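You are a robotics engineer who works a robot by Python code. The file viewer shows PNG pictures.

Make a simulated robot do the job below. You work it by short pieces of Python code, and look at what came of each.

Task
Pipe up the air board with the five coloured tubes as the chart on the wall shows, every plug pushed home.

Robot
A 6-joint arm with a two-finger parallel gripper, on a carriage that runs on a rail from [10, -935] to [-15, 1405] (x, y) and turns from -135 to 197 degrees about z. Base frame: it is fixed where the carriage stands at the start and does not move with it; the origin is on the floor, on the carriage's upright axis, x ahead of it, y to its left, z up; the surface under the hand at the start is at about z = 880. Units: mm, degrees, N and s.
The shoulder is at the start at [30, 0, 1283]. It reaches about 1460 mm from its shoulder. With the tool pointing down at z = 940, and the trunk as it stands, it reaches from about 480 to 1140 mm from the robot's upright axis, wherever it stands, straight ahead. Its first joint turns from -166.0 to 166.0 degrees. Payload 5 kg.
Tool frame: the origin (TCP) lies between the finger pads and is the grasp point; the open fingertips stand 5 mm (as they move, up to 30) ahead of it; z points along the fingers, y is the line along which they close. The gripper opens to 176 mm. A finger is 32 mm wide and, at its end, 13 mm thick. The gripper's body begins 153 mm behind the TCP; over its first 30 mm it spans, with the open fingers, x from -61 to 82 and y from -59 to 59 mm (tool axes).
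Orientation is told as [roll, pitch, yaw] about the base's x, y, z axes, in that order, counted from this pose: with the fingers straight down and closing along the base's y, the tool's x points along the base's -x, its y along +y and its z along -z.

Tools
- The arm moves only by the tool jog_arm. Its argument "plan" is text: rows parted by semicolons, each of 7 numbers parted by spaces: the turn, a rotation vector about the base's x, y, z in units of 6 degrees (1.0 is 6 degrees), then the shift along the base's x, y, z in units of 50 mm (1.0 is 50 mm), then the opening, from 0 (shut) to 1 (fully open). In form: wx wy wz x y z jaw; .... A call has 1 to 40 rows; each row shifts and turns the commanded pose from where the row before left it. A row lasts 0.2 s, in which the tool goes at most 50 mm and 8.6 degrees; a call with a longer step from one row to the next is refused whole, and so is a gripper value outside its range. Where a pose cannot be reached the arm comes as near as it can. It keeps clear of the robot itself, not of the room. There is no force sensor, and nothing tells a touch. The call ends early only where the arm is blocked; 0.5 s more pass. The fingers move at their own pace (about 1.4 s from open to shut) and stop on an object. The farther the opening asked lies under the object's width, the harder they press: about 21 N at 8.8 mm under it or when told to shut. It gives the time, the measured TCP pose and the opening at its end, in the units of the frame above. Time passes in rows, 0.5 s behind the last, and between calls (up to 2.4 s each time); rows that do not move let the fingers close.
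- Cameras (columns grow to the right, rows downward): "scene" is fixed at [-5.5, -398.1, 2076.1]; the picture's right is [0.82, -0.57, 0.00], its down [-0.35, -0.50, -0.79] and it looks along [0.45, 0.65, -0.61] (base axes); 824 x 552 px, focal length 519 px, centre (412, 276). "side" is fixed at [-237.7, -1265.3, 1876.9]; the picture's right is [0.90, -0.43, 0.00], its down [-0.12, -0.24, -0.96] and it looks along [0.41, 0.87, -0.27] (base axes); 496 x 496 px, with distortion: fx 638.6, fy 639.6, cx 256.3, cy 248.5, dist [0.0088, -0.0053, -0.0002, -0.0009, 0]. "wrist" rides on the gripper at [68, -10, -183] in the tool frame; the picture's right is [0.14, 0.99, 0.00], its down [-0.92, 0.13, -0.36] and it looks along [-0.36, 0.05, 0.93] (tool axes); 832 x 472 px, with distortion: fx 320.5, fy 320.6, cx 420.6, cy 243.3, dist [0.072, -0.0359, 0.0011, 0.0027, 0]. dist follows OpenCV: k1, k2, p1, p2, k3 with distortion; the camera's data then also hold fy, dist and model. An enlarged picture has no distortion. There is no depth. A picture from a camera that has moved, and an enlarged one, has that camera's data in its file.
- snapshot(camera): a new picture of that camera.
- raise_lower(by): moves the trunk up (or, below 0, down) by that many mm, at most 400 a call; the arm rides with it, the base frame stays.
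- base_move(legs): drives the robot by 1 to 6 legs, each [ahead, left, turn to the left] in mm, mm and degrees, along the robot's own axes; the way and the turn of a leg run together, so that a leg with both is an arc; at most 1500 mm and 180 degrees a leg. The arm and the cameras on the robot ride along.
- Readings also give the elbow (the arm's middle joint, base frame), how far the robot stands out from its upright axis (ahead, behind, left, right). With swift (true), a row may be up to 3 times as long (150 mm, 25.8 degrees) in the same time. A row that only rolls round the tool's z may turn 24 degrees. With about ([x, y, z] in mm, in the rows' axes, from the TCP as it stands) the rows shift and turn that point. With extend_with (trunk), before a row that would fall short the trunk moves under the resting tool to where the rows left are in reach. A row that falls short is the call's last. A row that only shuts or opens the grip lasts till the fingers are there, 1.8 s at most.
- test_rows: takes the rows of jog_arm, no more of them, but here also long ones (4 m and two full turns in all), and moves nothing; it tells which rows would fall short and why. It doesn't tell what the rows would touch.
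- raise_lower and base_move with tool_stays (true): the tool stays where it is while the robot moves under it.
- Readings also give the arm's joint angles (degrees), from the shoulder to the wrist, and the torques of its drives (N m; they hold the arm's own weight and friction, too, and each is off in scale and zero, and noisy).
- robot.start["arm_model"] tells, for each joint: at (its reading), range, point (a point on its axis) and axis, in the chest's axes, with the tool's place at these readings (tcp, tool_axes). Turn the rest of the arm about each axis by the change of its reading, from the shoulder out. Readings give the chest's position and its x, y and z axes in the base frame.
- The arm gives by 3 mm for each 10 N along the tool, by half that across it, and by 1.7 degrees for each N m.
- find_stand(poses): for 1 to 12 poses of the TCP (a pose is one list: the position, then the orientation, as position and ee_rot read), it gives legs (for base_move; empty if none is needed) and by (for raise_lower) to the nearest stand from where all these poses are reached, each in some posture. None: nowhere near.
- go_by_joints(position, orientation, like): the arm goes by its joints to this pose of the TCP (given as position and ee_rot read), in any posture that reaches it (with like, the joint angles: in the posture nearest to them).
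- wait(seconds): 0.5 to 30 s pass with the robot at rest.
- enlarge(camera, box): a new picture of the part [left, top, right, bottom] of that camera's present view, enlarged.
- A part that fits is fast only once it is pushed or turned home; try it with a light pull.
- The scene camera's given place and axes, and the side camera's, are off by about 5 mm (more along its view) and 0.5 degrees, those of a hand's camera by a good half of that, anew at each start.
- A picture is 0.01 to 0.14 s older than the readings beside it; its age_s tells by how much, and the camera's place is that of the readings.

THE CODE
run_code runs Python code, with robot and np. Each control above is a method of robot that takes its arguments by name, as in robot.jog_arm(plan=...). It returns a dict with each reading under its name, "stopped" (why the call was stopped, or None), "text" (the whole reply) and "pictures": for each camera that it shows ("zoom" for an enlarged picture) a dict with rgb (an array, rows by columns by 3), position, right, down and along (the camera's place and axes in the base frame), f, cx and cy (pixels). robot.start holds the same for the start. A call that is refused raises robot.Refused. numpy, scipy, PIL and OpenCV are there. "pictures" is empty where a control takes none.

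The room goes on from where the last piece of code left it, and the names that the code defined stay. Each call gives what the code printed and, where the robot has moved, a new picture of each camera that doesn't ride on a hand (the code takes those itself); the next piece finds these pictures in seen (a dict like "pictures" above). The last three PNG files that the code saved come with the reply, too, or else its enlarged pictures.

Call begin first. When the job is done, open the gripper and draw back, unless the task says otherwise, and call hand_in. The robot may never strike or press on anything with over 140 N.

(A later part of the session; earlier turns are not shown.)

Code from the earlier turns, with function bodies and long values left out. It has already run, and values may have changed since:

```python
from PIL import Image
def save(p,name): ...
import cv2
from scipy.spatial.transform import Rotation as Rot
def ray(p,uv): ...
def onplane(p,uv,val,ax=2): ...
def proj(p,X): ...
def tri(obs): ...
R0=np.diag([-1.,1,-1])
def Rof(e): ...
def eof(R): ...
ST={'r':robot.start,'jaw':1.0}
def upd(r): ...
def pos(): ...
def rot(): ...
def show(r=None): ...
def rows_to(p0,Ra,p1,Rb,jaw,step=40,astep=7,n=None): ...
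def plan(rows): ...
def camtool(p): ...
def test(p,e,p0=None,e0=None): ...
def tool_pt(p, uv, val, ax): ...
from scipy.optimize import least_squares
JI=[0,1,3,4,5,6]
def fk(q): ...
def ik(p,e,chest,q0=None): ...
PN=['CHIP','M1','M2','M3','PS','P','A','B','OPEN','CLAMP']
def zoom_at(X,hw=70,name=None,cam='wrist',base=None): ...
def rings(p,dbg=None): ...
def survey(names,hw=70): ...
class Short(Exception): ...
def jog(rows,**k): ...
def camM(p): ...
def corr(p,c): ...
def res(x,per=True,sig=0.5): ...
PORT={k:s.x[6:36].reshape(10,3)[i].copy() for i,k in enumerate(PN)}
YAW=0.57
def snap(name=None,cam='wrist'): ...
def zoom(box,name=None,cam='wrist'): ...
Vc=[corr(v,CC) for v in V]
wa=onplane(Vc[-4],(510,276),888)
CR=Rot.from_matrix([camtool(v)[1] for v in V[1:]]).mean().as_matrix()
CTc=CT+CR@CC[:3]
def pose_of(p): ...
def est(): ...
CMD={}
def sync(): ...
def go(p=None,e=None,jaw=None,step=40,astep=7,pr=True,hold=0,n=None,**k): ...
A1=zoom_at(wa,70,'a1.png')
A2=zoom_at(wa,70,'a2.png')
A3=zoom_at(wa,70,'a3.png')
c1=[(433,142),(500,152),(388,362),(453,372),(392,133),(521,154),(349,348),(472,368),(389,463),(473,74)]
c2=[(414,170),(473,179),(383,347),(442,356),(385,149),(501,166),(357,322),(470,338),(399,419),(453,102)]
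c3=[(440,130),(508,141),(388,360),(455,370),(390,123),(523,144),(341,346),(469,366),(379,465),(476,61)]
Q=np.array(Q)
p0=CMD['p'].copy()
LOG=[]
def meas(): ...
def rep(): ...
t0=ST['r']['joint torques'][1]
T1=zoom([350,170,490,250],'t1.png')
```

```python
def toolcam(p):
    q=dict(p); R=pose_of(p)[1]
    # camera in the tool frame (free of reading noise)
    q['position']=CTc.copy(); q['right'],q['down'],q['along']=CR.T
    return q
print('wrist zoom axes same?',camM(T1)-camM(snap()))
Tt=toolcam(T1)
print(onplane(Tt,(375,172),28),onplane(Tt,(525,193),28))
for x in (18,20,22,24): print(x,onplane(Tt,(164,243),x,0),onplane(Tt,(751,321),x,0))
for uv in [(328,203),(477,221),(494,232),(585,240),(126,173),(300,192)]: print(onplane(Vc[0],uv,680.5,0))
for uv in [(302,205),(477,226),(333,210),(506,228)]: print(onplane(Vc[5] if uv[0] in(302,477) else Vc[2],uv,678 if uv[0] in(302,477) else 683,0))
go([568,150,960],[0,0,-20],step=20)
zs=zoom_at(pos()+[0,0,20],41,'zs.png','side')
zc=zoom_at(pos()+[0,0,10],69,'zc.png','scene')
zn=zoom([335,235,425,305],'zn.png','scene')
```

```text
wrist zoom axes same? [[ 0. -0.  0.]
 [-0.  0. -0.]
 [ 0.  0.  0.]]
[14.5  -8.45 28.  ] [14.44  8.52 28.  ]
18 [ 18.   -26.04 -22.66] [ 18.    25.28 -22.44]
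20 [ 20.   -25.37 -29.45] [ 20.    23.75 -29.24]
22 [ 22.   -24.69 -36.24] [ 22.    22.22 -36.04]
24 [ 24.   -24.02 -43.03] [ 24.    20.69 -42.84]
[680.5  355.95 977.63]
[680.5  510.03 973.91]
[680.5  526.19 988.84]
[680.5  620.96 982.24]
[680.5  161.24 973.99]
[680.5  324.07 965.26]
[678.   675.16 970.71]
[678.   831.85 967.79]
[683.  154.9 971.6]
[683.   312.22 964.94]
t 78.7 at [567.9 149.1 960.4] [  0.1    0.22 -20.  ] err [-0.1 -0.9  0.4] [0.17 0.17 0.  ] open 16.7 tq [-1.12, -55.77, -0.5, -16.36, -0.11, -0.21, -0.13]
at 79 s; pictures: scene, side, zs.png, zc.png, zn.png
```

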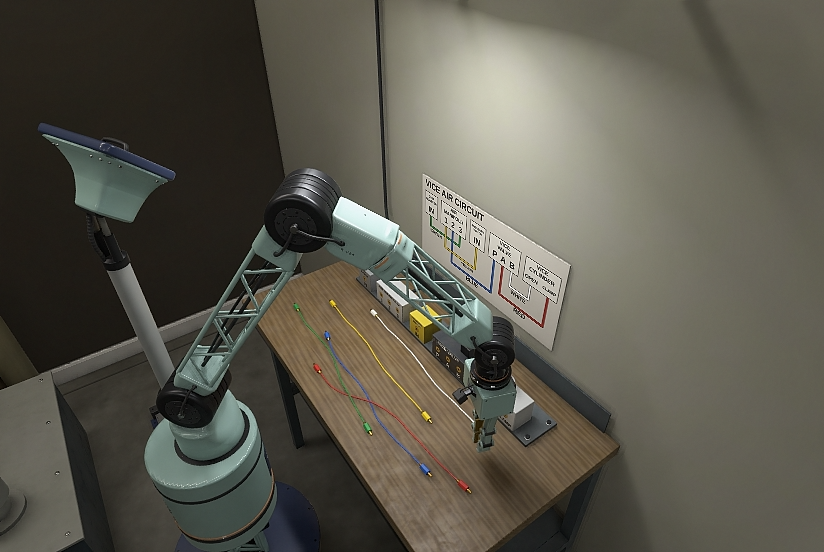

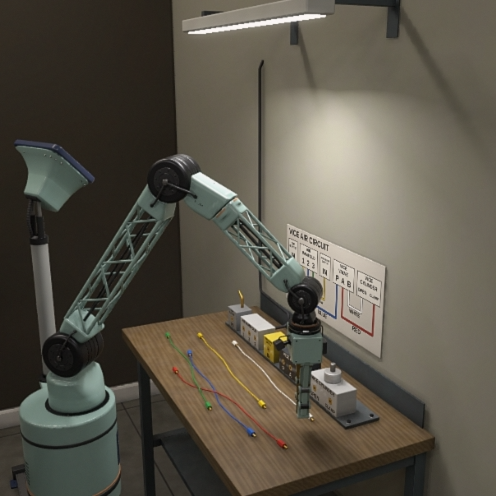

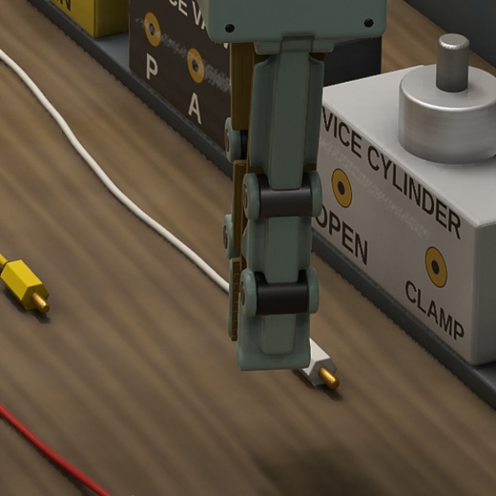

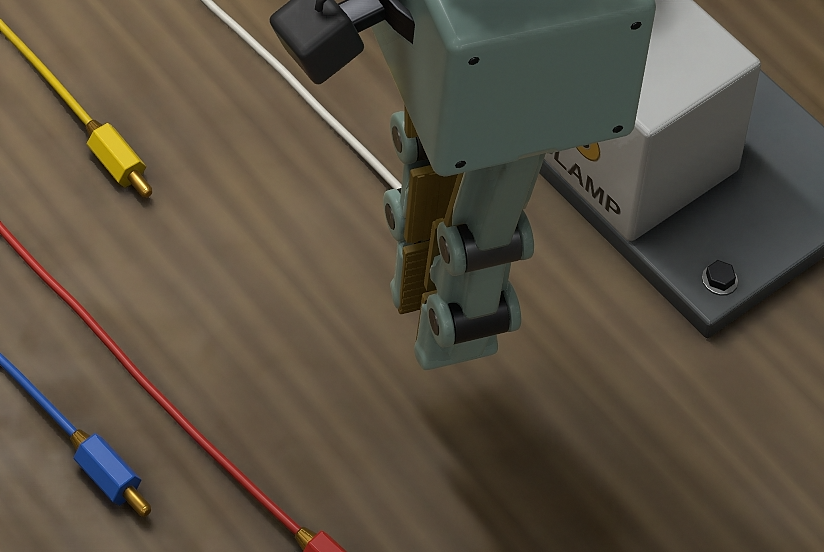

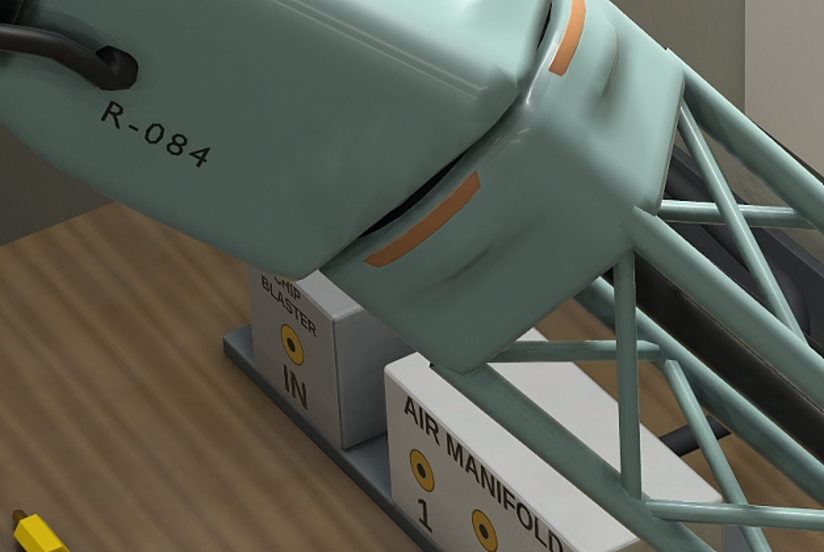

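```python
from scipy.optimize import minimize
from scipy.ndimage import map_coordinates, gaussian_filter
ZP=887.3
def plugR(yaw,pitch=0,roll=0):  # x = toward the tip, z = up
    return Rot.from_euler('ZYX',[yaw,pitch,roll],degrees=True).as_matrix()
def hexv(u): return np.array([[u,8*np.cos(a),8*np.sin(a)] for a in np.radians(np.arange(6)*60)])
def edges(p,O,R,hidefn=None):
    # visible model edges as 3d point pairs in the picture's frame
    c=R.T@(np.array(p['position'])-O); E=[]
    F,B=hexv(0),hexv(-26)
    vis=[]
    for i in range(6):
        a=np.radians(30+60*i); n=np.array([0,np.cos(a),np.sin(a)]); vis.append((c-n*6.93)@n>0)
    for i in range(6):
        j=(i+1)%6
        if vis[i]: E+=[(F[i],F[j],1),(B[i],B[j],1)]
        if vis[i] or vis[i-1]: E.append((F[i],B[i],1 if vis[i]!=vis[i-1] else 0.5))
    v=np.array([0,c[1],c[2]]); v/=np.linalg.norm(v); s_=np.cross([1,0,0],v)
    for sg in(1,-1):
        E.append((np.array([5,0,0])+sg*3*s_,np.array([12.5,0,0])+sg*3*s_,1))
        E.append((np.array([-29,0,0])+sg*4.25*s_,np.array([-34,0,0])+sg*3*s_,0.3))
    return [(O+R@a,O+R@b,w) for a,b,w in E]
def grads(p,sig):
    im=np.log(np.asarray(p['rgb']).astype(float)+15)
    return [np.stack([gaussian_filter(im[...,c],sig,order=o) for c in range(3)]) for o in((0,1),(1,0))]
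def score(p,G,O,R):
    tot=0;U=[];N=[];Wt=[]
    for a,b,w in edges(p,O,R):
        q=proj(p,np.array([a,b])); d=q[1]-q[0]; L=np.linalg.norm(d)+1e-9; n=np.array([-d[1],d[0]])/L
        m=max(4,int(np.linalg.norm(b-a)*1.5)); t=(np.arange(m)+.5)/m
        U.append(q[0]+t[:,None]*d);N.append(np.tile(n,(m,1)));Wt.append(np.full(m,w))
    U=np.concatenate(U);N=np.concatenate(N);Wt=np.concatenate(Wt)
    g=0
    for c in range(3):
        g=g+(map_coordinates(G[0][c],[U[:,1],U[:,0]],order=1)*N[:,0]+map_coordinates(G[1][c],[U[:,1],U[:,0]],order=1)*N[:,1])**2
    return float((Wt*g**0.25).sum())
def draw(p,O,R,name,extra=()):
    im=np.ascontiguousarray(np.asarray(p['rgb']).astype(np.uint8)).copy()
    im=np.clip(255*(im/255.)**0.75,0,255).astype(np.uint8)
    if O is not None:
      for a,b,w in edges(p,O,R):
        q=proj(p,np.array([a,b]))*16; cv2.line(im,tuple(int(x) for x in q[0]),tuple(int(x) for x in q[1]),(255,0,255),1,cv2.LINE_AA,4)
      q=proj(p,O+R@[14,0,0]); cv2.drawMarker(im,(int(round(q[0])),int(round(q[1]))),(0,255,255),cv2.MARKER_CROSS,8,1)
    for q in extra: cv2.drawMarker(im,(int(round(q[0])),int(round(q[1]))),(0,255,0),cv2.MARKER_TILTED_CROSS,10,1)
    Image.fromarray(im).save(name)
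def cmask(p,col):
    hsv=cv2.cvtColor(cv2.GaussianBlur(np.asarray(p['rgb']).astype(np.uint8),(0,0),1.2),cv2.COLOR_RGB2HSV).astype(int); h,s_,v=hsv[...,0],hsv[...,1],hsv[...,2]
    return {'white':(s_<32)&(v>80),'yellow':(h>=22)&(h<34)&(s_>170)&(v>70),'blue':(h>100)&(h<125)&(s_>120),'red':((h<6)|(h>170))&(s_>150),'green':(h>55)&(h<80)&(s_>120)}[col].astype(np.uint8)
def blob(p,col,near):
    m=cmask(p,col); k=int(p['f']/np.linalg.norm(near-p['position'])*9)|1
    m=cv2.morphologyEx(m,cv2.MORPH_OPEN,cv2.getStructuringElement(cv2.MORPH_ELLIPSE,(k,k)))
    n,l,st,ce=cv2.connectedComponentsWithStats(m); c=proj(p,near)
    i=1+np.argmin(np.linalg.norm(ce[1:]-c,axis=1)); return ce[i]
def fit_table(p,col,near,yaws,name=None):
    C=onplane(p,blob(p,col,np.array(near,float)),ZP)
    G=grads(p,4)
    f=lambda x,G:-score(p,G,np.array([x[0],x[1],ZP])+plugR(x[2])@[13,0,0],plugR(x[2],0,x[3]))
    x=min([np.array([C[0],C[1],y,0]) for y in yaws],key=lambda x:f(x,G))
    for sig in(4,1.5):
        G=grads(p,sig)
        x=minimize(f,x,args=(G,),method='Nelder-Mead',options=dict(initial_simplex=np.vstack([x,x+np.diag([.6,.6,2,3])]),xatol=.02,fatol=1e-3)).x
    O=np.array([x[0],x[1],ZP])+plugR(x[2])@[13,0,0]
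    if name: draw(p,O,plugR(x[2],0,x[3]),name)
    return O,x[2],x[3]
for A in (A1,A2,A3): print(fit_table(A,'white',wa,range(-120,-60,3),'f.png'))
JO=0.24
go([622.6,210,945],[0,0,-90.8],jaw=JO,step=15,hold=1)
z=zoom_at([622.7,201,ZP],70); O,yw,rl=fit_table(z,'white',wa,range(-120,-60,3),'f2.png'); print(O,yw,rl)
```

```text
(array([622.96, 187.77, 887.3 ]), np.float64(-90.57360798714524), np.float64(-0.8305328839780164))
(array([622.34, 186.45, 887.3 ]), np.float64(-90.96745363261272), np.float64(1.915132079378791))
(array([622.49, 188.15, 887.3 ]), np.float64(-90.95218355043122), np.float64(0.22966849313317428))
t 81.6 at [624.51 210.7  943.15] [  0.    -0.1  -90.91] err [ 1.91  0.7  -1.85] [-0.1  -0.   -0.11] open 42.5 tq [-0.63, -58.39, -0.81, -15.46, 0.02, -0.17, -0.18]
[621.47 187.68 887.3 ] -90.83119314333177 0.6466251095659497
at 82 s; pictures: scene, side, f.png, f2.png
```

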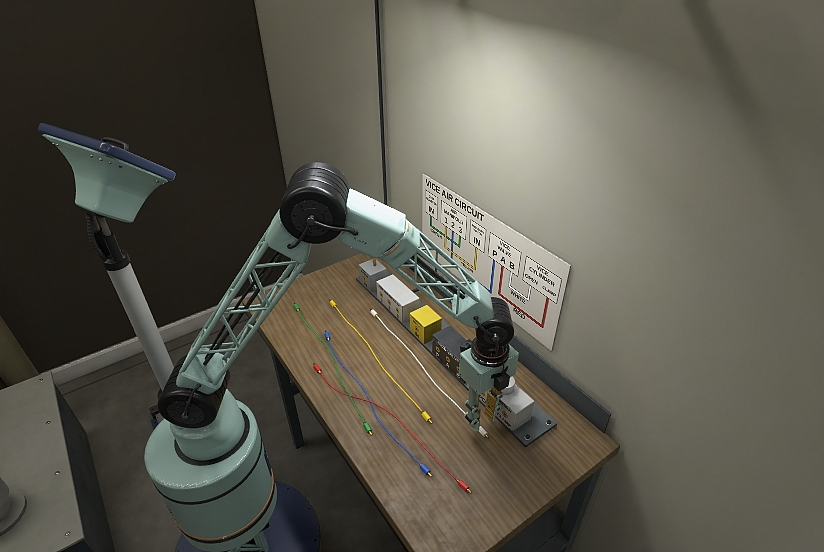

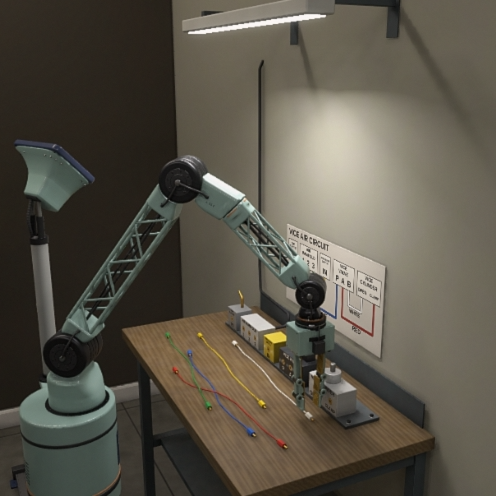

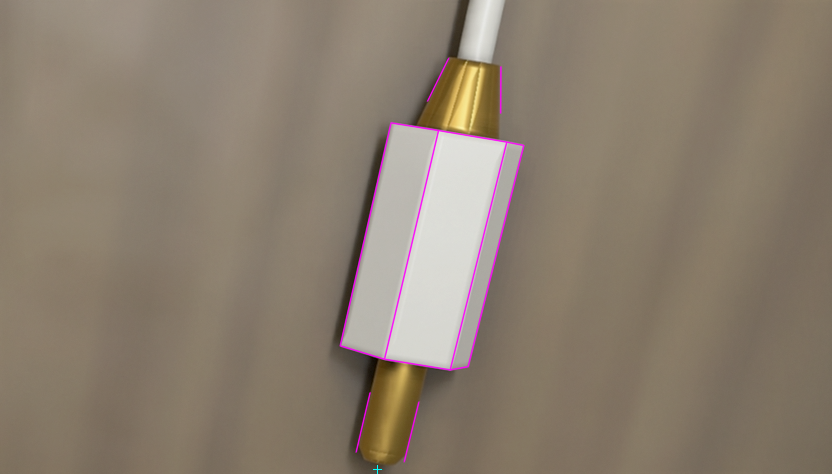

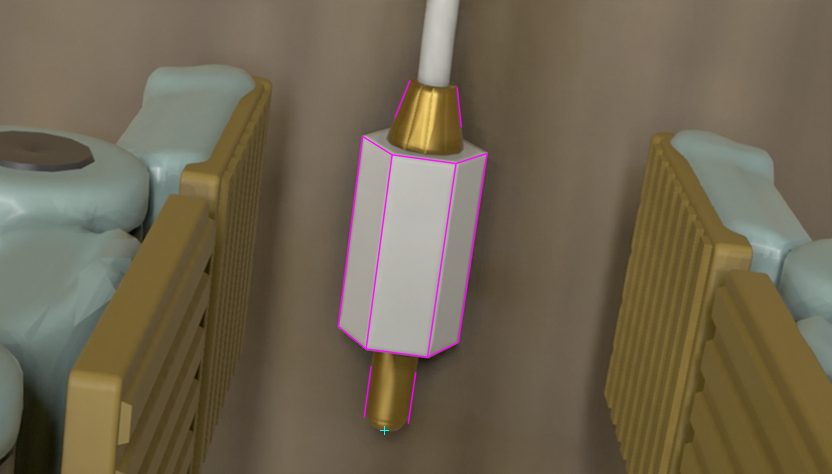

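```python
BOX=[349,190,489,270]
def fit_hand(col,x0=None,name='h.png',free=None):
    z=zoom(BOX); p=toolcam(z)
    # plug frame in tool axes: x toward the tip = -tool x, up = -tool z
    def mk(x): return np.array(x[:3]), R0@plugR(x[3],x[4],x[5])
    x=np.array(x0 if x0 is not None else [-22,0,22.7,0,0,0],float)
    xp=x.copy()
    def f(x,G): return -score(p,G,*mk(x))+0.02*((x[2]-xp[2])**2)+0.002*(x[4]-xp[4])**2
    G=grads(p,3)
    best=[]
    for rl in (-20,0,20,30):
        xx=x.copy(); xx[5]+=rl
        best.append(minimize(f,xx,args=(G,),method='Nelder-Mead',options=dict(initial_simplex=np.vstack([xx,xx+np.diag([.8,.8,1,2,3,6])]),xatol=.05,fatol=3e-3,maxfev=500)))
    x=min(best,key=lambda s:s.fun).x
    G=grads(p,1.3)
    for i in range(2):
        s=minimize(f,x,args=(G,),method='Nelder-Mead',options=dict(initial_simplex=np.vstack([x,x+np.diag([.3,.3,1,1,2,3])]),xatol=.02,fatol=1e-3,maxfev=900)); x=s.x
    O,R=mk(x)
    if name: draw(p,O,R,name)
    print('in hand: front',O,'tip',O+R@[14,0,0],'yaw,pitch,roll',x[3:],'score %.1f'%-s.fun)
    return x,O,R
go([622.5,209.7,909.8],step=6,hold=1)
h=fit_hand('white',name='h0.png')
go(jaw=0.0,hold=2)
h=fit_hand('white',h[0],name='h1.png')
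```

```text
t 83.2 at [623.71 209.56 910.62] [  0.1   -0.07 -90.88] err [ 1.21 -0.14  0.82] [-0.07 -0.1  -0.08] open 42.5 tq [-1.29, -58.1, -0.64, -14.85, 0.07, -0.33, -0.12]
in hand: front [-21.48  -2.12  22.73] tip [-35.48  -2.1   22.59] yaw,pitch,roll [ 0.07 -0.57  1.68] score 97.2
t 84.4 at [623.8  209.61 910.36] [  0.1   -0.08 -90.88] err [ 1.3  -0.09  0.56] [-0.08 -0.1  -0.08] open 16.3 tq [-1.23, -58.38, -0.77, -14.98, -0.05, -0.39, -0.13]
in hand: front [-21.54  -2.31  24.48] tip [-35.54  -2.34  24.44] yaw,pitch,roll [ -0.12  -0.16 -18.75] score 47.4
at 84 s; pictures: scene, side, h0.png, h1.png
```

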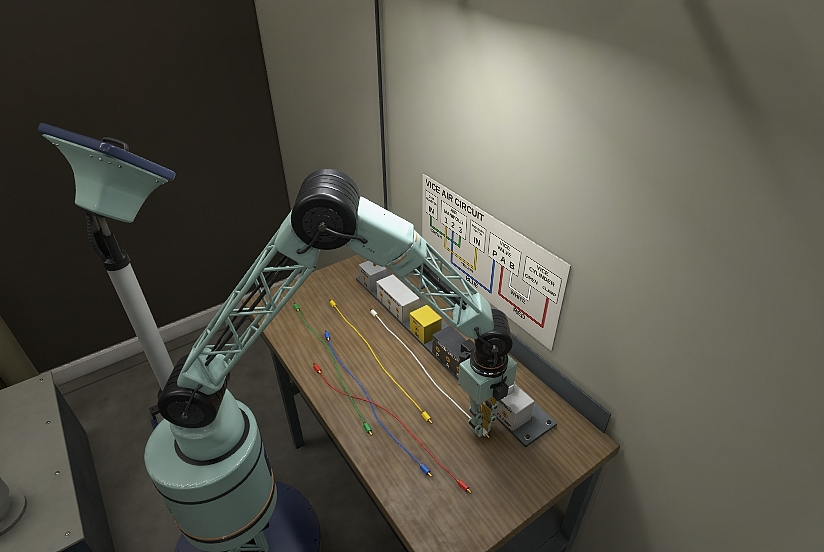

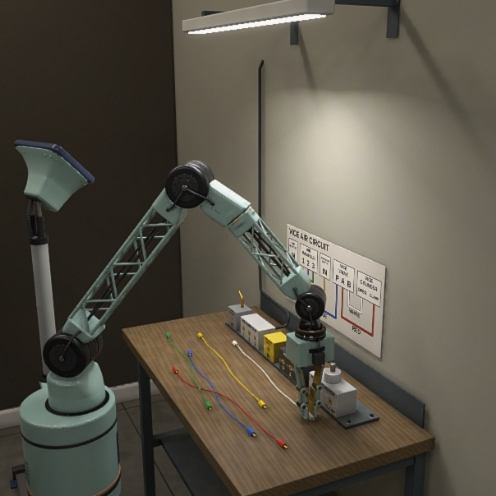

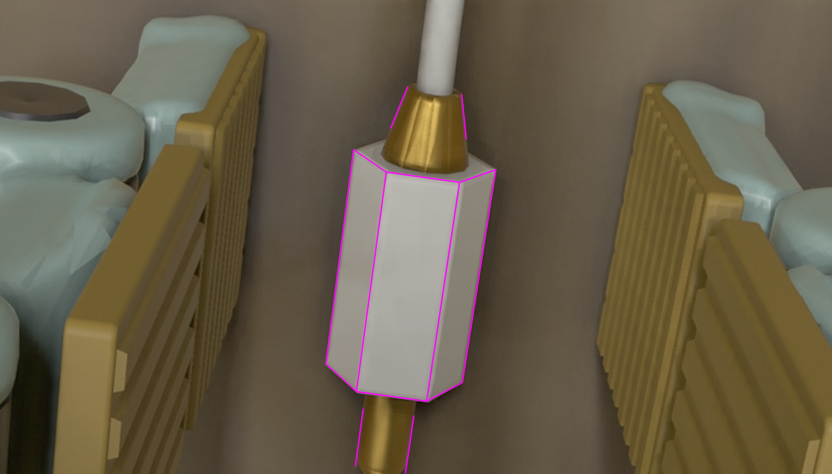

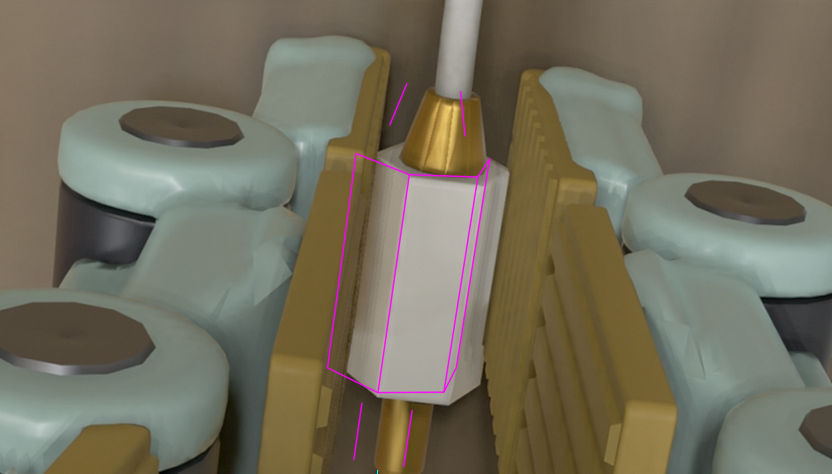

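```python
BOX=[349,208,489,288]
h=fit_hand('white',[-21.5,0,22.7,0,0,0],name='h0.png')
go(CMD['p']+[0,0,45],step=8,hold=1)
h=fit_hand('white',h[0],name='h1.png')
snap('w.png');
```

```text
in hand: front [-21.46  -0.1   22.44] tip [-35.45  -0.08  22.35] yaw,pitch,roll [ 0.1  -0.38 24.29] score 74.6
t 85.9 at [625.25 208.75 954.08] [  0.19  -0.19 -90.89] err [ 2.75 -0.95 -0.72] [-0.19 -0.18 -0.09] open 16.3 tq [-0.75, -57.76, -0.59, -16.23, -0.13, -0.34, -0.09]
in hand: front [-21.17  -0.06  22.48] tip [-35.17   0.05  22.71] yaw,pitch,roll [ 0.45  0.94 24.45] score 70.5
at 86 s; pictures: scene, side, h0.png, h1.png, w.png
```

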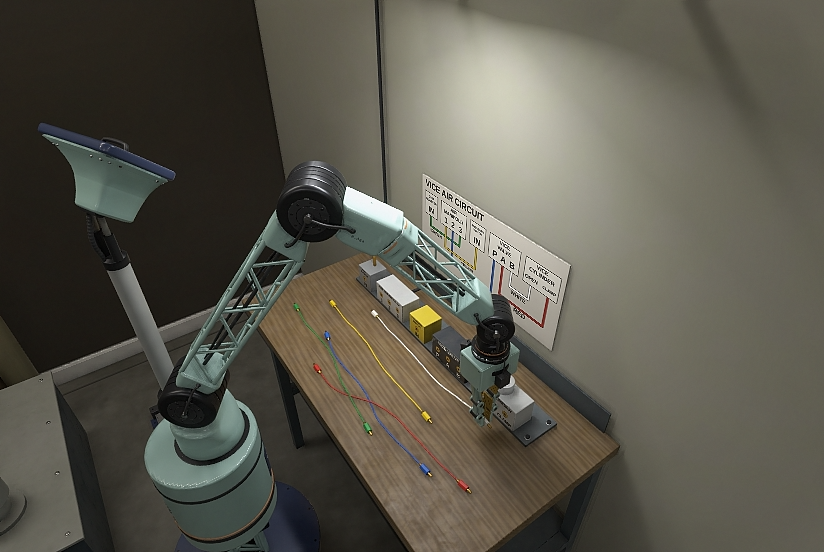

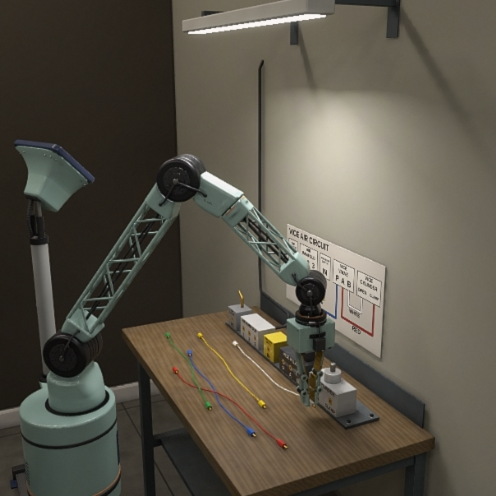

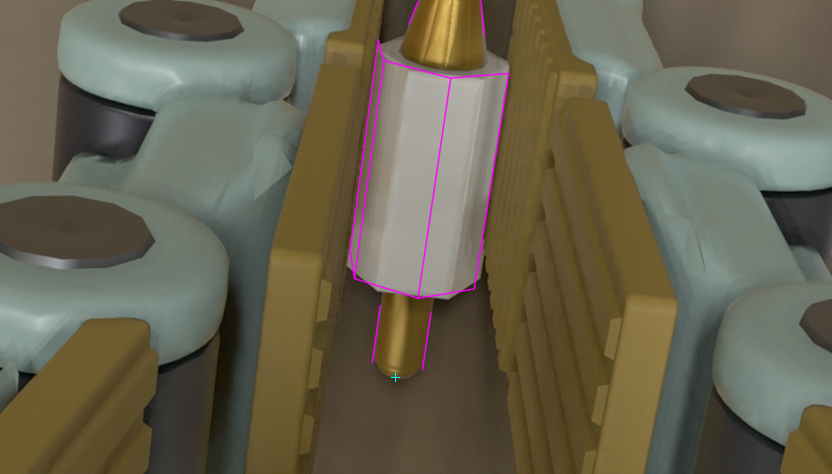

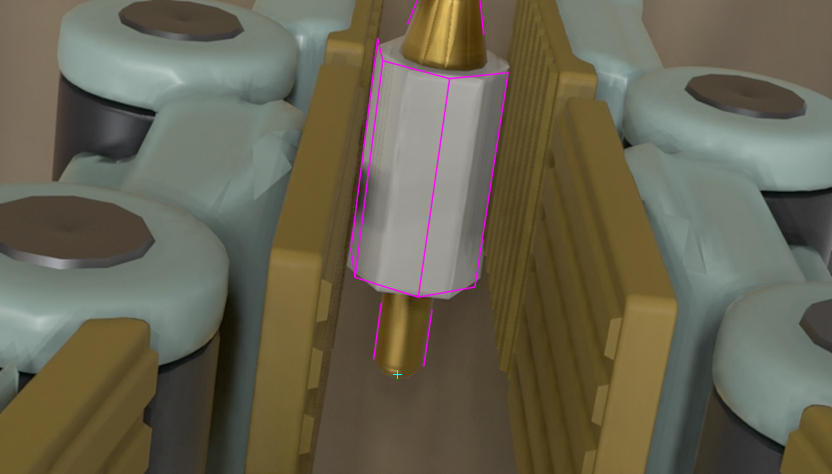

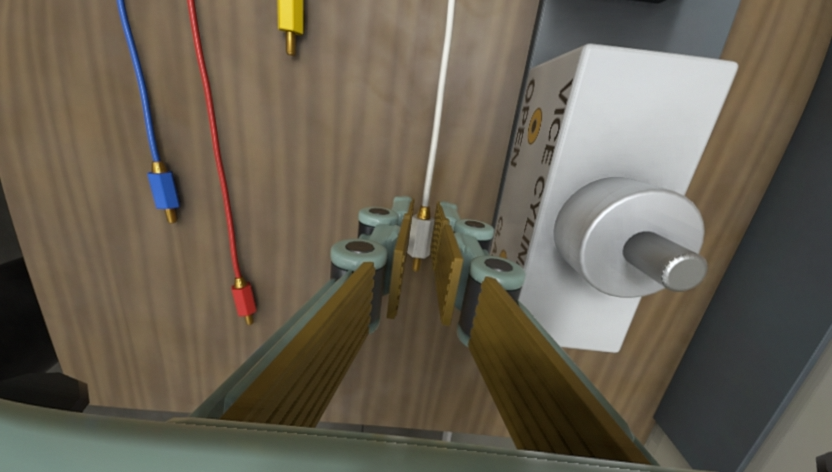

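```python
def pose_for(port,h,gap):
    # tool pose putting the held tip 'gap' mm before the port's face
    R=Rof([0,0,YAW]); tip=h[1]+h[2]@[14,0,0]; n=plugR(YAW)@[1,0,0]
    return PORT[port]-gap*n-R@tip,R
def look(port,h,name='l.png',pr=True):
    z=zoom(BOX); p=toolcam(z); P,R=meas()
    tip=h[1]+h[2]@[14,0,0]
    pred=R.T@(PORT[port]-P); c=proj(p,pred)
    rs=rings(z); uv=None
    if rs:
        q=min(rs,key=lambda q:np.hypot(q[0]-c[0],q[1]-c[1])); uv=q[:2]
        print('port in tool: pose-pred',pred,'seen at same z',onplane(p,uv,pred[2]),'hole px',np.round(q[2:],1))
    draw(p,h[1],h[2],name,[c])
    return z,uv,pred
zoom(BOX,'b.png')
p,R=pose_for('OPEN',h,30); go(p,R,step=12,astep=5,hold=2)
h=fit_hand('white',h[0],name='h1.png')
p,R=pose_for('OPEN',h,12); go(p,R,step=4,hold=2)
z,uv,pred=look('OPEN',h)
```

```text
t 90.4 at [617.46 276.79 951.47] [-0.04  0.06  0.5 ] err [ 0.26  0.9  -1.83] [-0.04  0.06 -0.07] open 16.3 tq [-1.58, -54.02, -0.46, -15.69, -0.06, -0.28, 0.04]
in hand: front [-21.38  -0.07  22.57] tip [-35.38  -0.1   22.84] yaw,pitch,roll [-0.1   1.1  58.97] score 77.3
t 91.8 at [637.03 276.87 952.05] [-0.03 -0.02  0.46] err [ 2.05  0.67 -1.38] [-0.03 -0.02 -0.11] open 16.3 tq [-1.11, -55.62, -0.63, -15.25, -0.17, -0.35, -0.05]
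at 92 s; pictures: scene, side, b.png, h1.png, l.png
```

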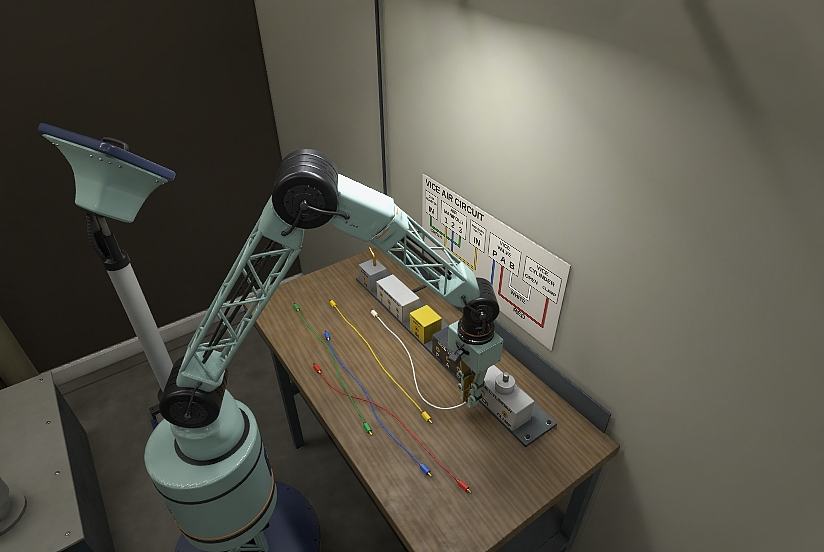

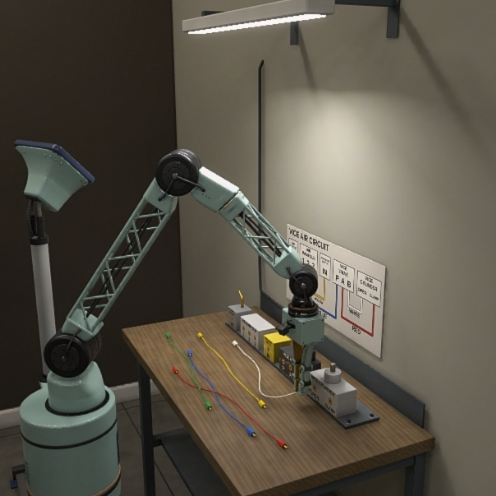

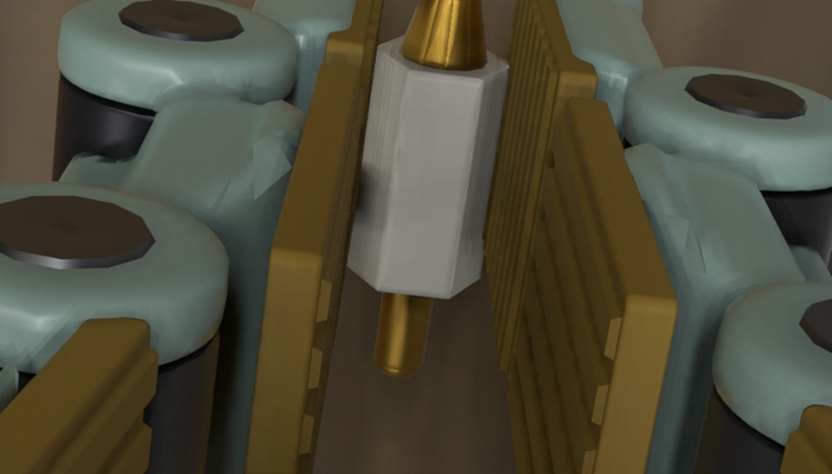

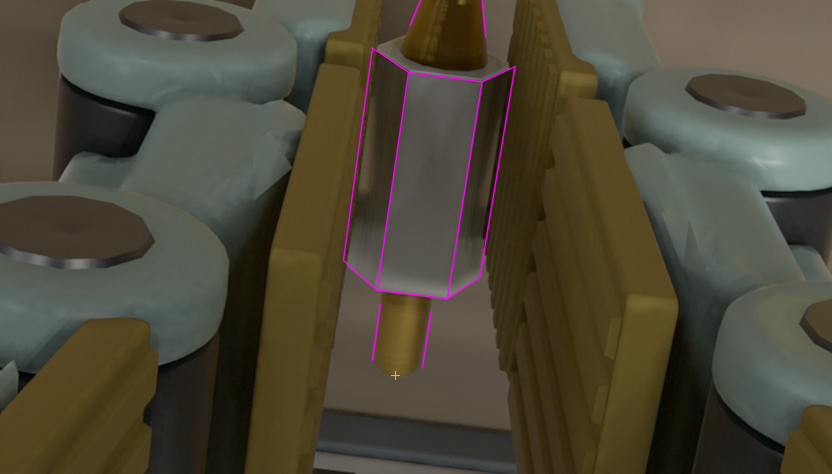

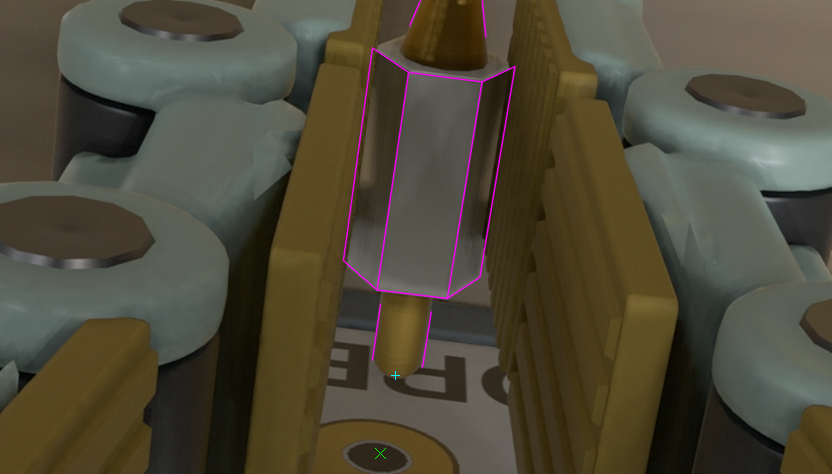

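```python
USED=set()
def ring_fit(z,X,rng=3.0):
    # fit hole+ring circles around world point X (moved in the face's plane); returns centre pixel and a quality
    Rb=plugR(YAW); a=np.linspace(0,2*np.pi,48,endpoint=False); cir=np.stack([0*a,np.cos(a),np.sin(a)],1)@Rb.T
    im=np.log(np.asarray(z['rgb']).astype(float)+15)
    F=im[...,0]-im[...,2]   # brassiness
    def sc(d,Fs):
        C=X+Rb@[0,d[0],d[1]]; v=[]
        for r_ in(3.3,4.9,8.2,10.4):
            q=proj(z,C+r_*cir); v.append(map_coordinates(Fs,[q[:,1],q[:,0]],order=1,mode='nearest'))
        return np.mean(np.clip(v[1]-v[0],-.2,.9))*1.5+np.mean(np.clip(v[2]-v[3],-.2,.9))
    Fs=gaussian_filter(F,3.0)
    g=[(u,v) for u in np.arange(-rng,rng+.1,.75) for v in np.arange(-2*rng,2*rng+.1,1)]
    d=max(g,key=lambda d:sc(d,Fs))
    # refine on the hole's edge
    Fs=gaussian_filter(F,1.2)
    def sc2(d):
        C=X+Rb@[0,d[0],d[1]]; v=[]
        for r_ in(d[2]-.35,d[2]+.35):
            q=proj(z,C+r_*cir); v.append(map_coordinates(Fs,[q[:,1],q[:,0]],order=1,mode='nearest'))
        return -np.mean(v[1]-v[0])
    x=np.r_[d,4.1]
    s=minimize(sc2,x,method='Nelder-Mead',options=dict(initial_simplex=np.vstack([x,x+np.diag([.3,.5,.2])]),xatol=.01,fatol=1e-4))
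    return proj(z,X+Rb@[0,s.x[0],s.x[1]]),-s.fun,s.x[2],sc(s.x,Fs)
def locate(port,pr=True):
    b=snap(); obs=[]
    for k in PN:
        if k in USED: continue
        c=proj(b,PORT[k])
        if not(45<c[0]<790 and 30<c[1]<400) or abs(PORT[k][1]-b['position'][1])>260: continue
        if k!=port and abs(c[0]-420)<100: continue
        z=zoom_at(PORT[k],70,base=b); uv,q,r_,q2=ring_fit(z,PORT[k])
        if pr>1: print(k,uv,q,r_,q2)
        if q2>1.2 and 3.8<r_<4.5 and q>0.3: obs.append((k,z,uv))
    P,R=pose_of(b); Pm=0.4*P+0.6*pos()
    def f(x):
        o=[]
        for k,z,uv in obs: o+=list((proj(corr(z,x),PORT[k])-uv)/1.2)
        return np.r_[o,(P+camM(b)@x[:3]-Pm)/0.7,x[3:]/0.08]
    s=least_squares(f,np.zeros(6),loss='soft_l1')
    P2,R2=pose_of(corr(b,s.x))
    if pr: print('ports used',[o[0] for o in obs],'res',np.round(s.fun[:-6],1),'vision-readings',P2-Pm)
    return P2,R2
def align_err(port,h,pr=True):
    P,R=locate(port,pr); tip=P+R@(h[1]+h[2]@[14,0,0]); e=plugR(YAW).T@(tip-PORT[port])
    ax=plugR(YAW).T@R@h[2]@[1,0,0]
    print('tip - port (along, left, up)',e,'axis deg',np.degrees(ax[1:]),'TCP-cmd',P-CMD['p']); return e
e=align_err('OPEN',h,2)
```

```text
P [417.77 248.5 ] 0.5210843445160043 4.224138485873173 1.487355841338724
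A [425.05 247.75] 0.5897573546383643 4.217756313722983 1.5953747812949772
B [427.18 248.27] 0.6134661499819353 4.219488077348352 1.6933288778562585
OPEN [418.32 247.67] 0.5550353738249013 4.213247289975331 1.4187311358872958
CLAMP [418.66 243.15] 0.6297847978197941 4.228404970045573 1.7664038829380284
ports used ['P', 'A', 'B', 'OPEN', 'CLAMP'] res [-0.8 -0.2  0.5  0.   0.3  0.1  0.2 -0.  -0.1  0.1] vision-readings [-0.2   0.23 -0.63]
tip - port (along, left, up) [-10.15   0.79  -2.  ] axis deg [-0.2  -1.09] TCP-cmd [ 1.84  0.9  -2.01]
at 92 s; pictures: 292_zoom.png, 293_zoom.png, 294_zoom.png
```

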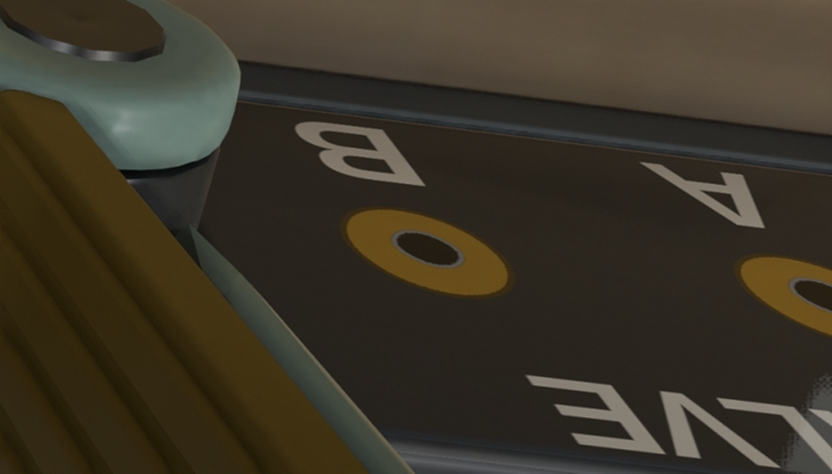

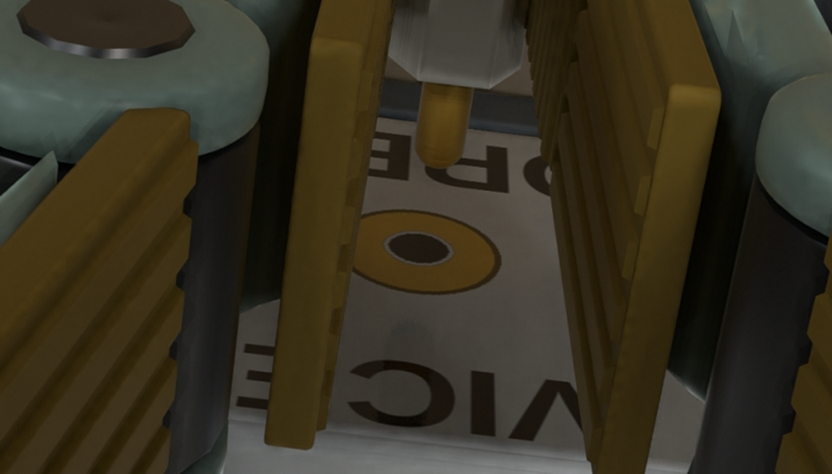

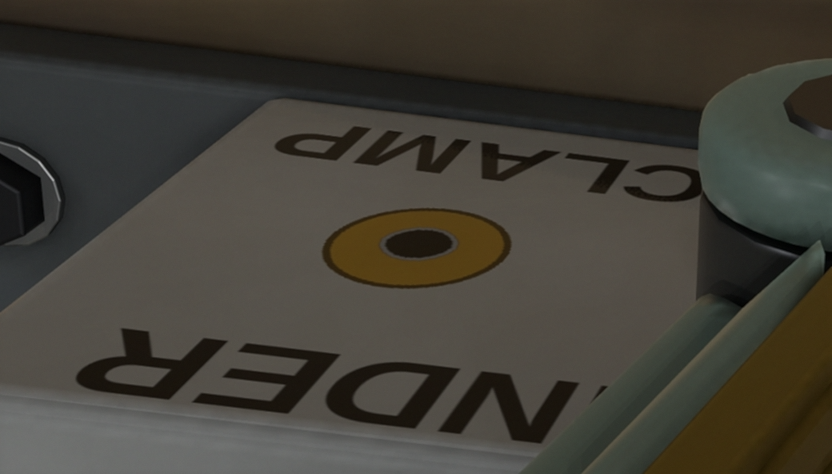

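```python
def jac(q,pt):
    q=np.array(q,float); P,R=fk(q); J=[]
    for i in JI:
        q2=q.copy(); q2[i]+=0.01; P2,R2=fk(q2); J.append(((P2+R2@pt)-(P+R@pt))/np.radians(0.01)/1000)
    return np.array(J)  # 6x3
def tq(): return np.array(ST['r']['joint torques'])[JI]
def gtq(q):  # rough gravity change is small over a few mm; ignored
    return 0
def force(t0,pt=np.array([-30,0,22.5])):
    J=jac(ST['r']['joint angles'],pt); w=1/np.array([.45,.5,.3,.15,.15,.1])
    return np.linalg.lstsq(J*w[:,None],(tq()-t0)*w,rcond=None)[0]   # force the robot exerts
def nudge(d,**k):
    k.setdefault('step',2); k.setdefault('hold',1); k.setdefault('pr',False)
    go(CMD['p']+plugR(YAW)@np.array(d,float),**k)
h=(h[0],np.array([-21.4,-0.07,22.55]),R0@plugR(0,0,0))
e=align_err('OPEN',h)
nudge([5,-e[1],-e[2]],hold=2); e=align_err('OPEN',h)
nudge([-e[0]-2,-e[1]*.7,-e[2]*.7],hold=2); e=align_err('OPEN',h)
look('OPEN',h)
zs=zoom_at(PORT['OPEN'],41,'zs.png','side'); zc=zoom_at(PORT['OPEN'],69,'zc.png','scene')
```

```text
ports used ['P', 'A', 'B', 'OPEN', 'CLAMP'] res [-0.8 -0.2  0.5  0.   0.2  0.1  0.2  0.  -0.1  0.1] vision-readings [-0.2   0.23 -0.63]
tip - port (along, left, up) [-10.13   0.82  -1.72] axis deg [-0.09  0.01] TCP-cmd [ 1.84  0.9  -2.01]
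ports used ['P', 'A', 'B', 'OPEN', 'CLAMP'] res [-0.7  0.2  0.4 -0.1  0.1  0.   0.3 -0.1 -0.1 -0. ] vision-readings [ 0.33 -0.25 -0.58]
tip - port (along, left, up) [-6.28 -0.64 -0.47] axis deg [-0.08  0.07] TCP-cmd [ 0.67  0.24 -2.51]
ports used ['P', 'A', 'B', 'CLAMP'] res [-0.7  0.1  0.5 -0.1  0.2  0.  -0.2 -0.1] vision-readings [-0.29 -0.95 -0.13]
tip - port (along, left, up) [-2.03  0.84  0.78] axis deg [-0.07  0.  ] TCP-cmd [ 0.66  1.27 -1.55]
at 94 s; pictures: scene, side, l.png, zs.png, zc.png
```

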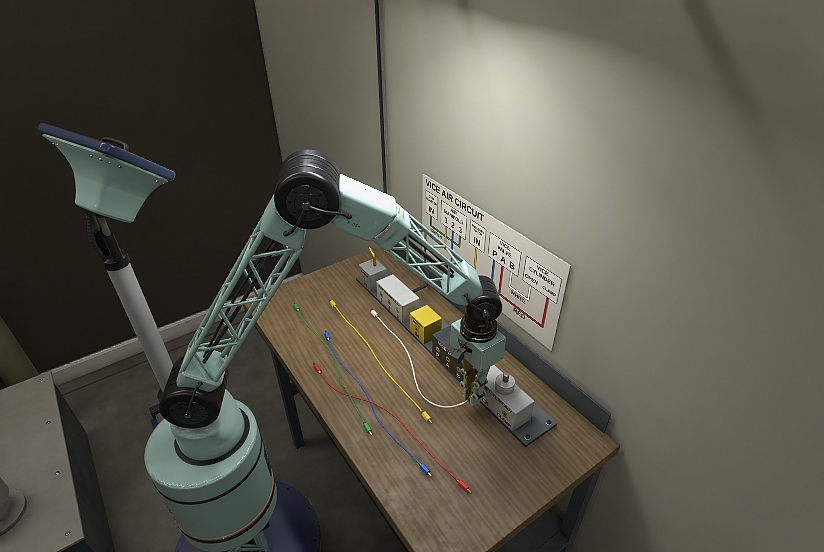

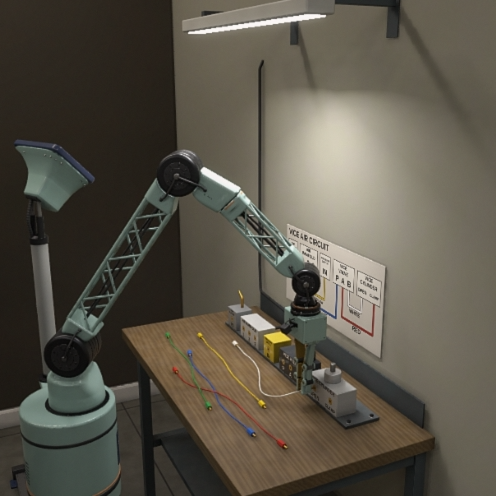

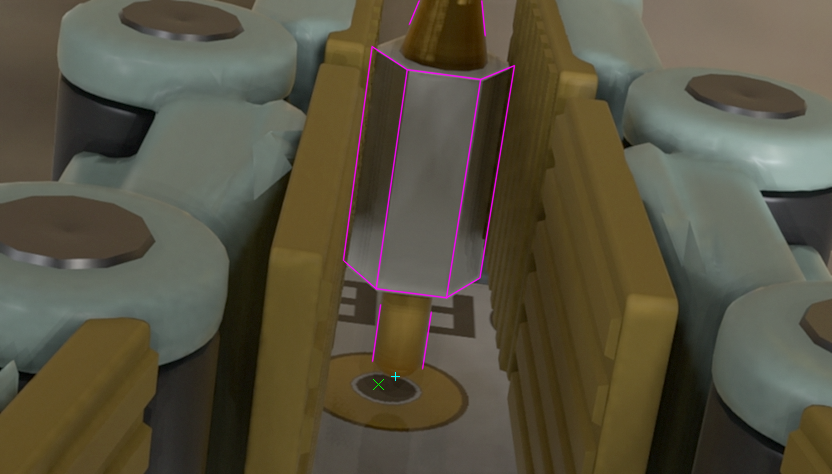

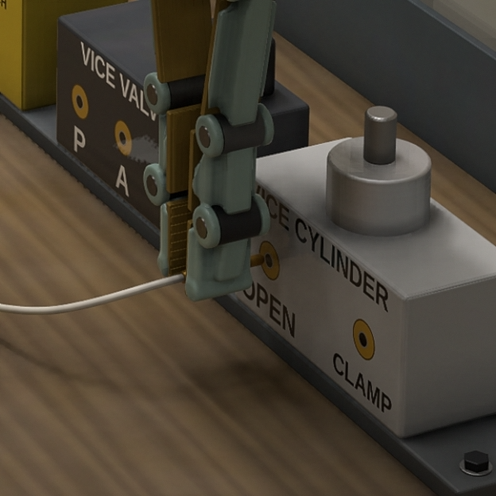

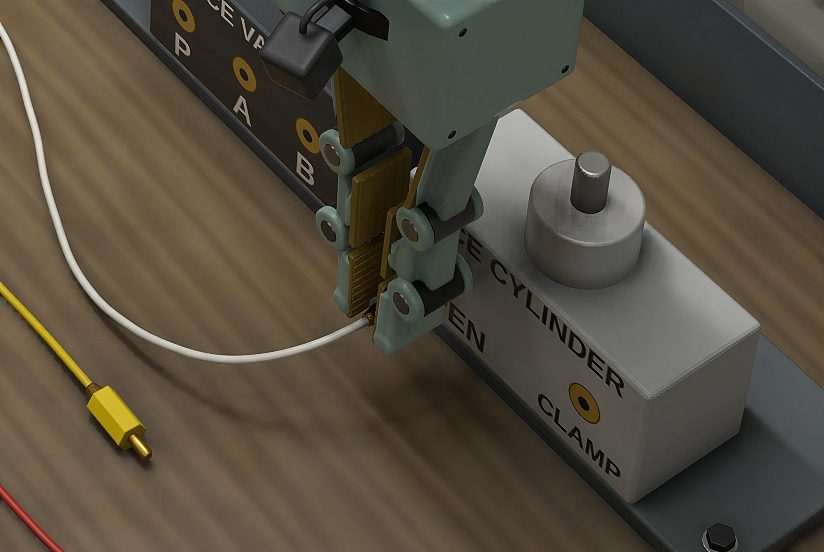

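```python
def state(port,h,t0):
    P,R=locate(port,False); tip=P+R@(h[1]+h[2]@[14,0,0]); e=plugR(YAW).T@(tip-PORT[port]); F=force(t0)
    print('tip',e,'F',np.round(F,1),'P-cmd',P-CMD['p'],'e',eof(R),'open',ST['r']['opening']); return e,F
nudge([0,-0.5,-0.4]); t0=tq(); state('OPEN',h,t0)
for i in range(9):
    nudge([2,0,0]); e,F=state('OPEN',h,t0)
    if F[0]>12: break
look('OPEN',h); zs=zoom_at(PORT['OPEN'],41,'zs.png','side')
```

```text
tip [-2.08  0.8   0.84] F [0. 0. 0.] P-cmd [ 0.59  1.73 -1.1 ] e [-0.08 -0.02  0.49] open 16.3
tip [0.35 0.38 0.83] F [-0.1  0.5  1.3] P-cmd [ 1.03  1.35 -1.11] e [-0.14 -0.02  0.47] open 16.3
tip [2.03 0.36 0.83] F [0.7 0.3 0.9] P-cmd [ 0.74  1.31 -1.06] e [-0.12  0.06  0.49] open 16.3
tip [ 4.08 -0.01 -0.1 ] F [2.2 0.3 2.9] P-cmd [ 0.89  0.92 -1.85] e [-0.09  0.3   0.5 ] open 16.3
tip [ 5.3  -0.13 -0.23] F [ 3.7 -1.9  3.1] P-cmd [ 0.09  0.67 -2.01] e [0.04 0.24 0.63] open 16.3
tip [ 6.68 -0.1  -0.25] F [ 3.2 -1.1  3.4] P-cmd [-0.51  0.71 -2.01] e [0.03 0.28 0.59] open 16.3
tip [ 8.09 -0.02 -0.26] F [ 4.  -0.3  1.9] P-cmd [-1.14  0.84 -2.07] e [-0.04  0.2   0.55] open 16.3
tip [ 9.29 -0.02 -0.21] F [ 8.9 -1.8  0.4] P-cmd [-1.94  0.79 -2.02] e [0.02 0.19 0.59] open 16.3
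tip [10.32 -0.06 -0.34] F [11.7 -2.8  3.3] P-cmd [-2.74  0.72 -1.88] e [0.09 0.62 0.58] open 16.3
tip [13.14 -0.03 -0.3 ] F [ 8.8 -2.   1.3] P-cmd [-1.95  0.71 -1.9 ] e [0.09 0.53 0.65] open 16.3
at 101 s; pictures: scene, side, l.png, zs.png
```

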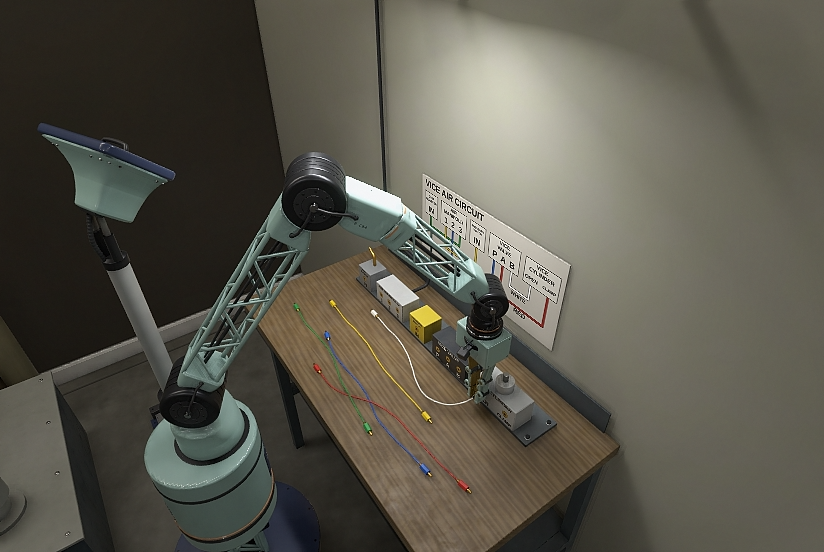

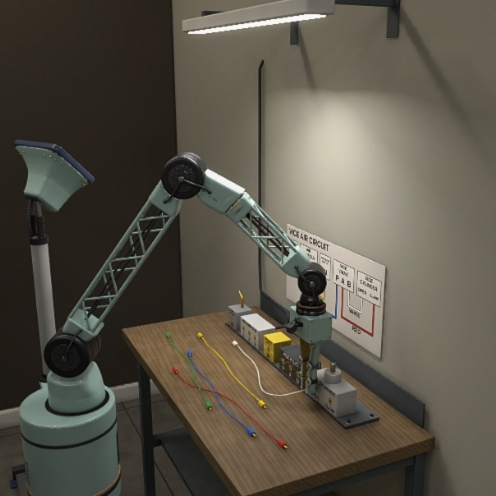

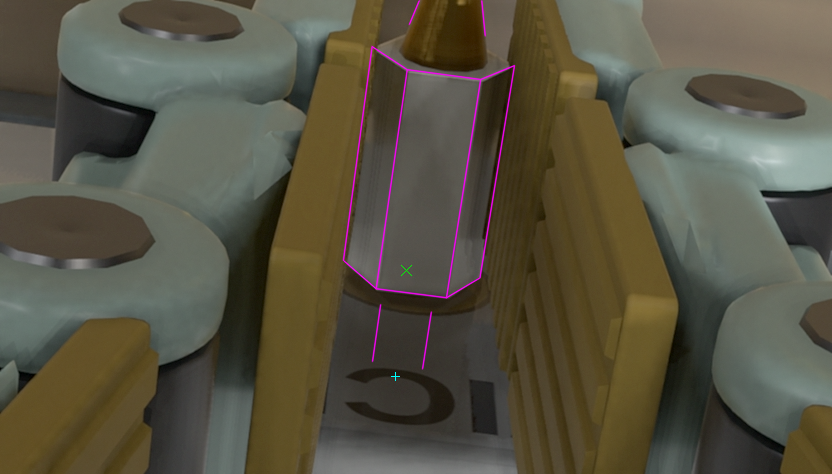

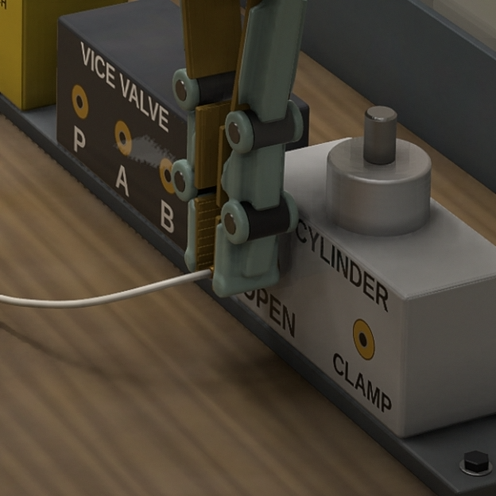

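```python
for i in range(4):
    nudge([1.5,0,0]); e,F=state('OPEN',h,t0)
    if F[0]>17: break
fit_hand('white',[-21.4,0,22.55,0,0,0],'h1.png')
print('pull')
for i in range(8):
    nudge([-1.5,0,0]); e,F=state('OPEN',h,t0)
    if F[0]<-5: break
look('OPEN',h);
```

```text
tip [14.13 -0.02 -0.32] F [9.1 0.  1.3] P-cmd [-2.53  0.85 -2.02] e [-0.03  0.37  0.5 ] open 16.3
tip [14.37  0.03 -0.35] F [13.7  0.1  0.6] P-cmd [-3.71  0.88 -1.92] e [-0.01  0.59  0.5 ] open 16.3
tip [14.56 -0.04 -0.59] F [20.3 -0.7  0.1] P-cmd [-4.87  0.74 -1.94] e [0.13 0.94 0.5 ] open 16.3
in hand: front [-21.32   0.05  22.73] tip [-35.32   0.14  22.9 ] yaw,pitch,roll [ 0.36  0.72 -1.03] score 77.2
pull
tip [14.62 -0.08 -0.67] F [17.3 -0.9  0.8] P-cmd [-3.39  0.68 -2.15] e [0.13 0.72 0.56] open 16.3
tip [14.59 -0.04 -0.64] F [10.2 -0.5  4. ] P-cmd [-2.    0.78 -2.23] e [0.04 0.54 0.55] open 16.3
tip [14.65 -0.02 -0.54] F [4.9 1.7 3.9] P-cmd [-0.56  0.94 -2.31] e [-0.13  0.26  0.46] open 16.3
tip [14.64 -0.06 -0.53] F [-1.7 -1.2  7.1] P-cmd [ 0.85  0.78 -2.43] e [0.01 0.05 0.59] open 16.3
tip [14.67 -0.07 -0.56] F [-4.7 -2.   5.8] P-cmd [ 2.3   0.78 -2.61] e [-0.02 -0.19  0.61] open 16.3
tip [13.62 -0.01 -0.47] F [-9.1 -1.9  5.2] P-cmd [ 2.71  0.93 -2.57] e [-0.11 -0.27  0.53] open 16.3
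at 106 s; pictures: scene, side, h1.png, l.png
```

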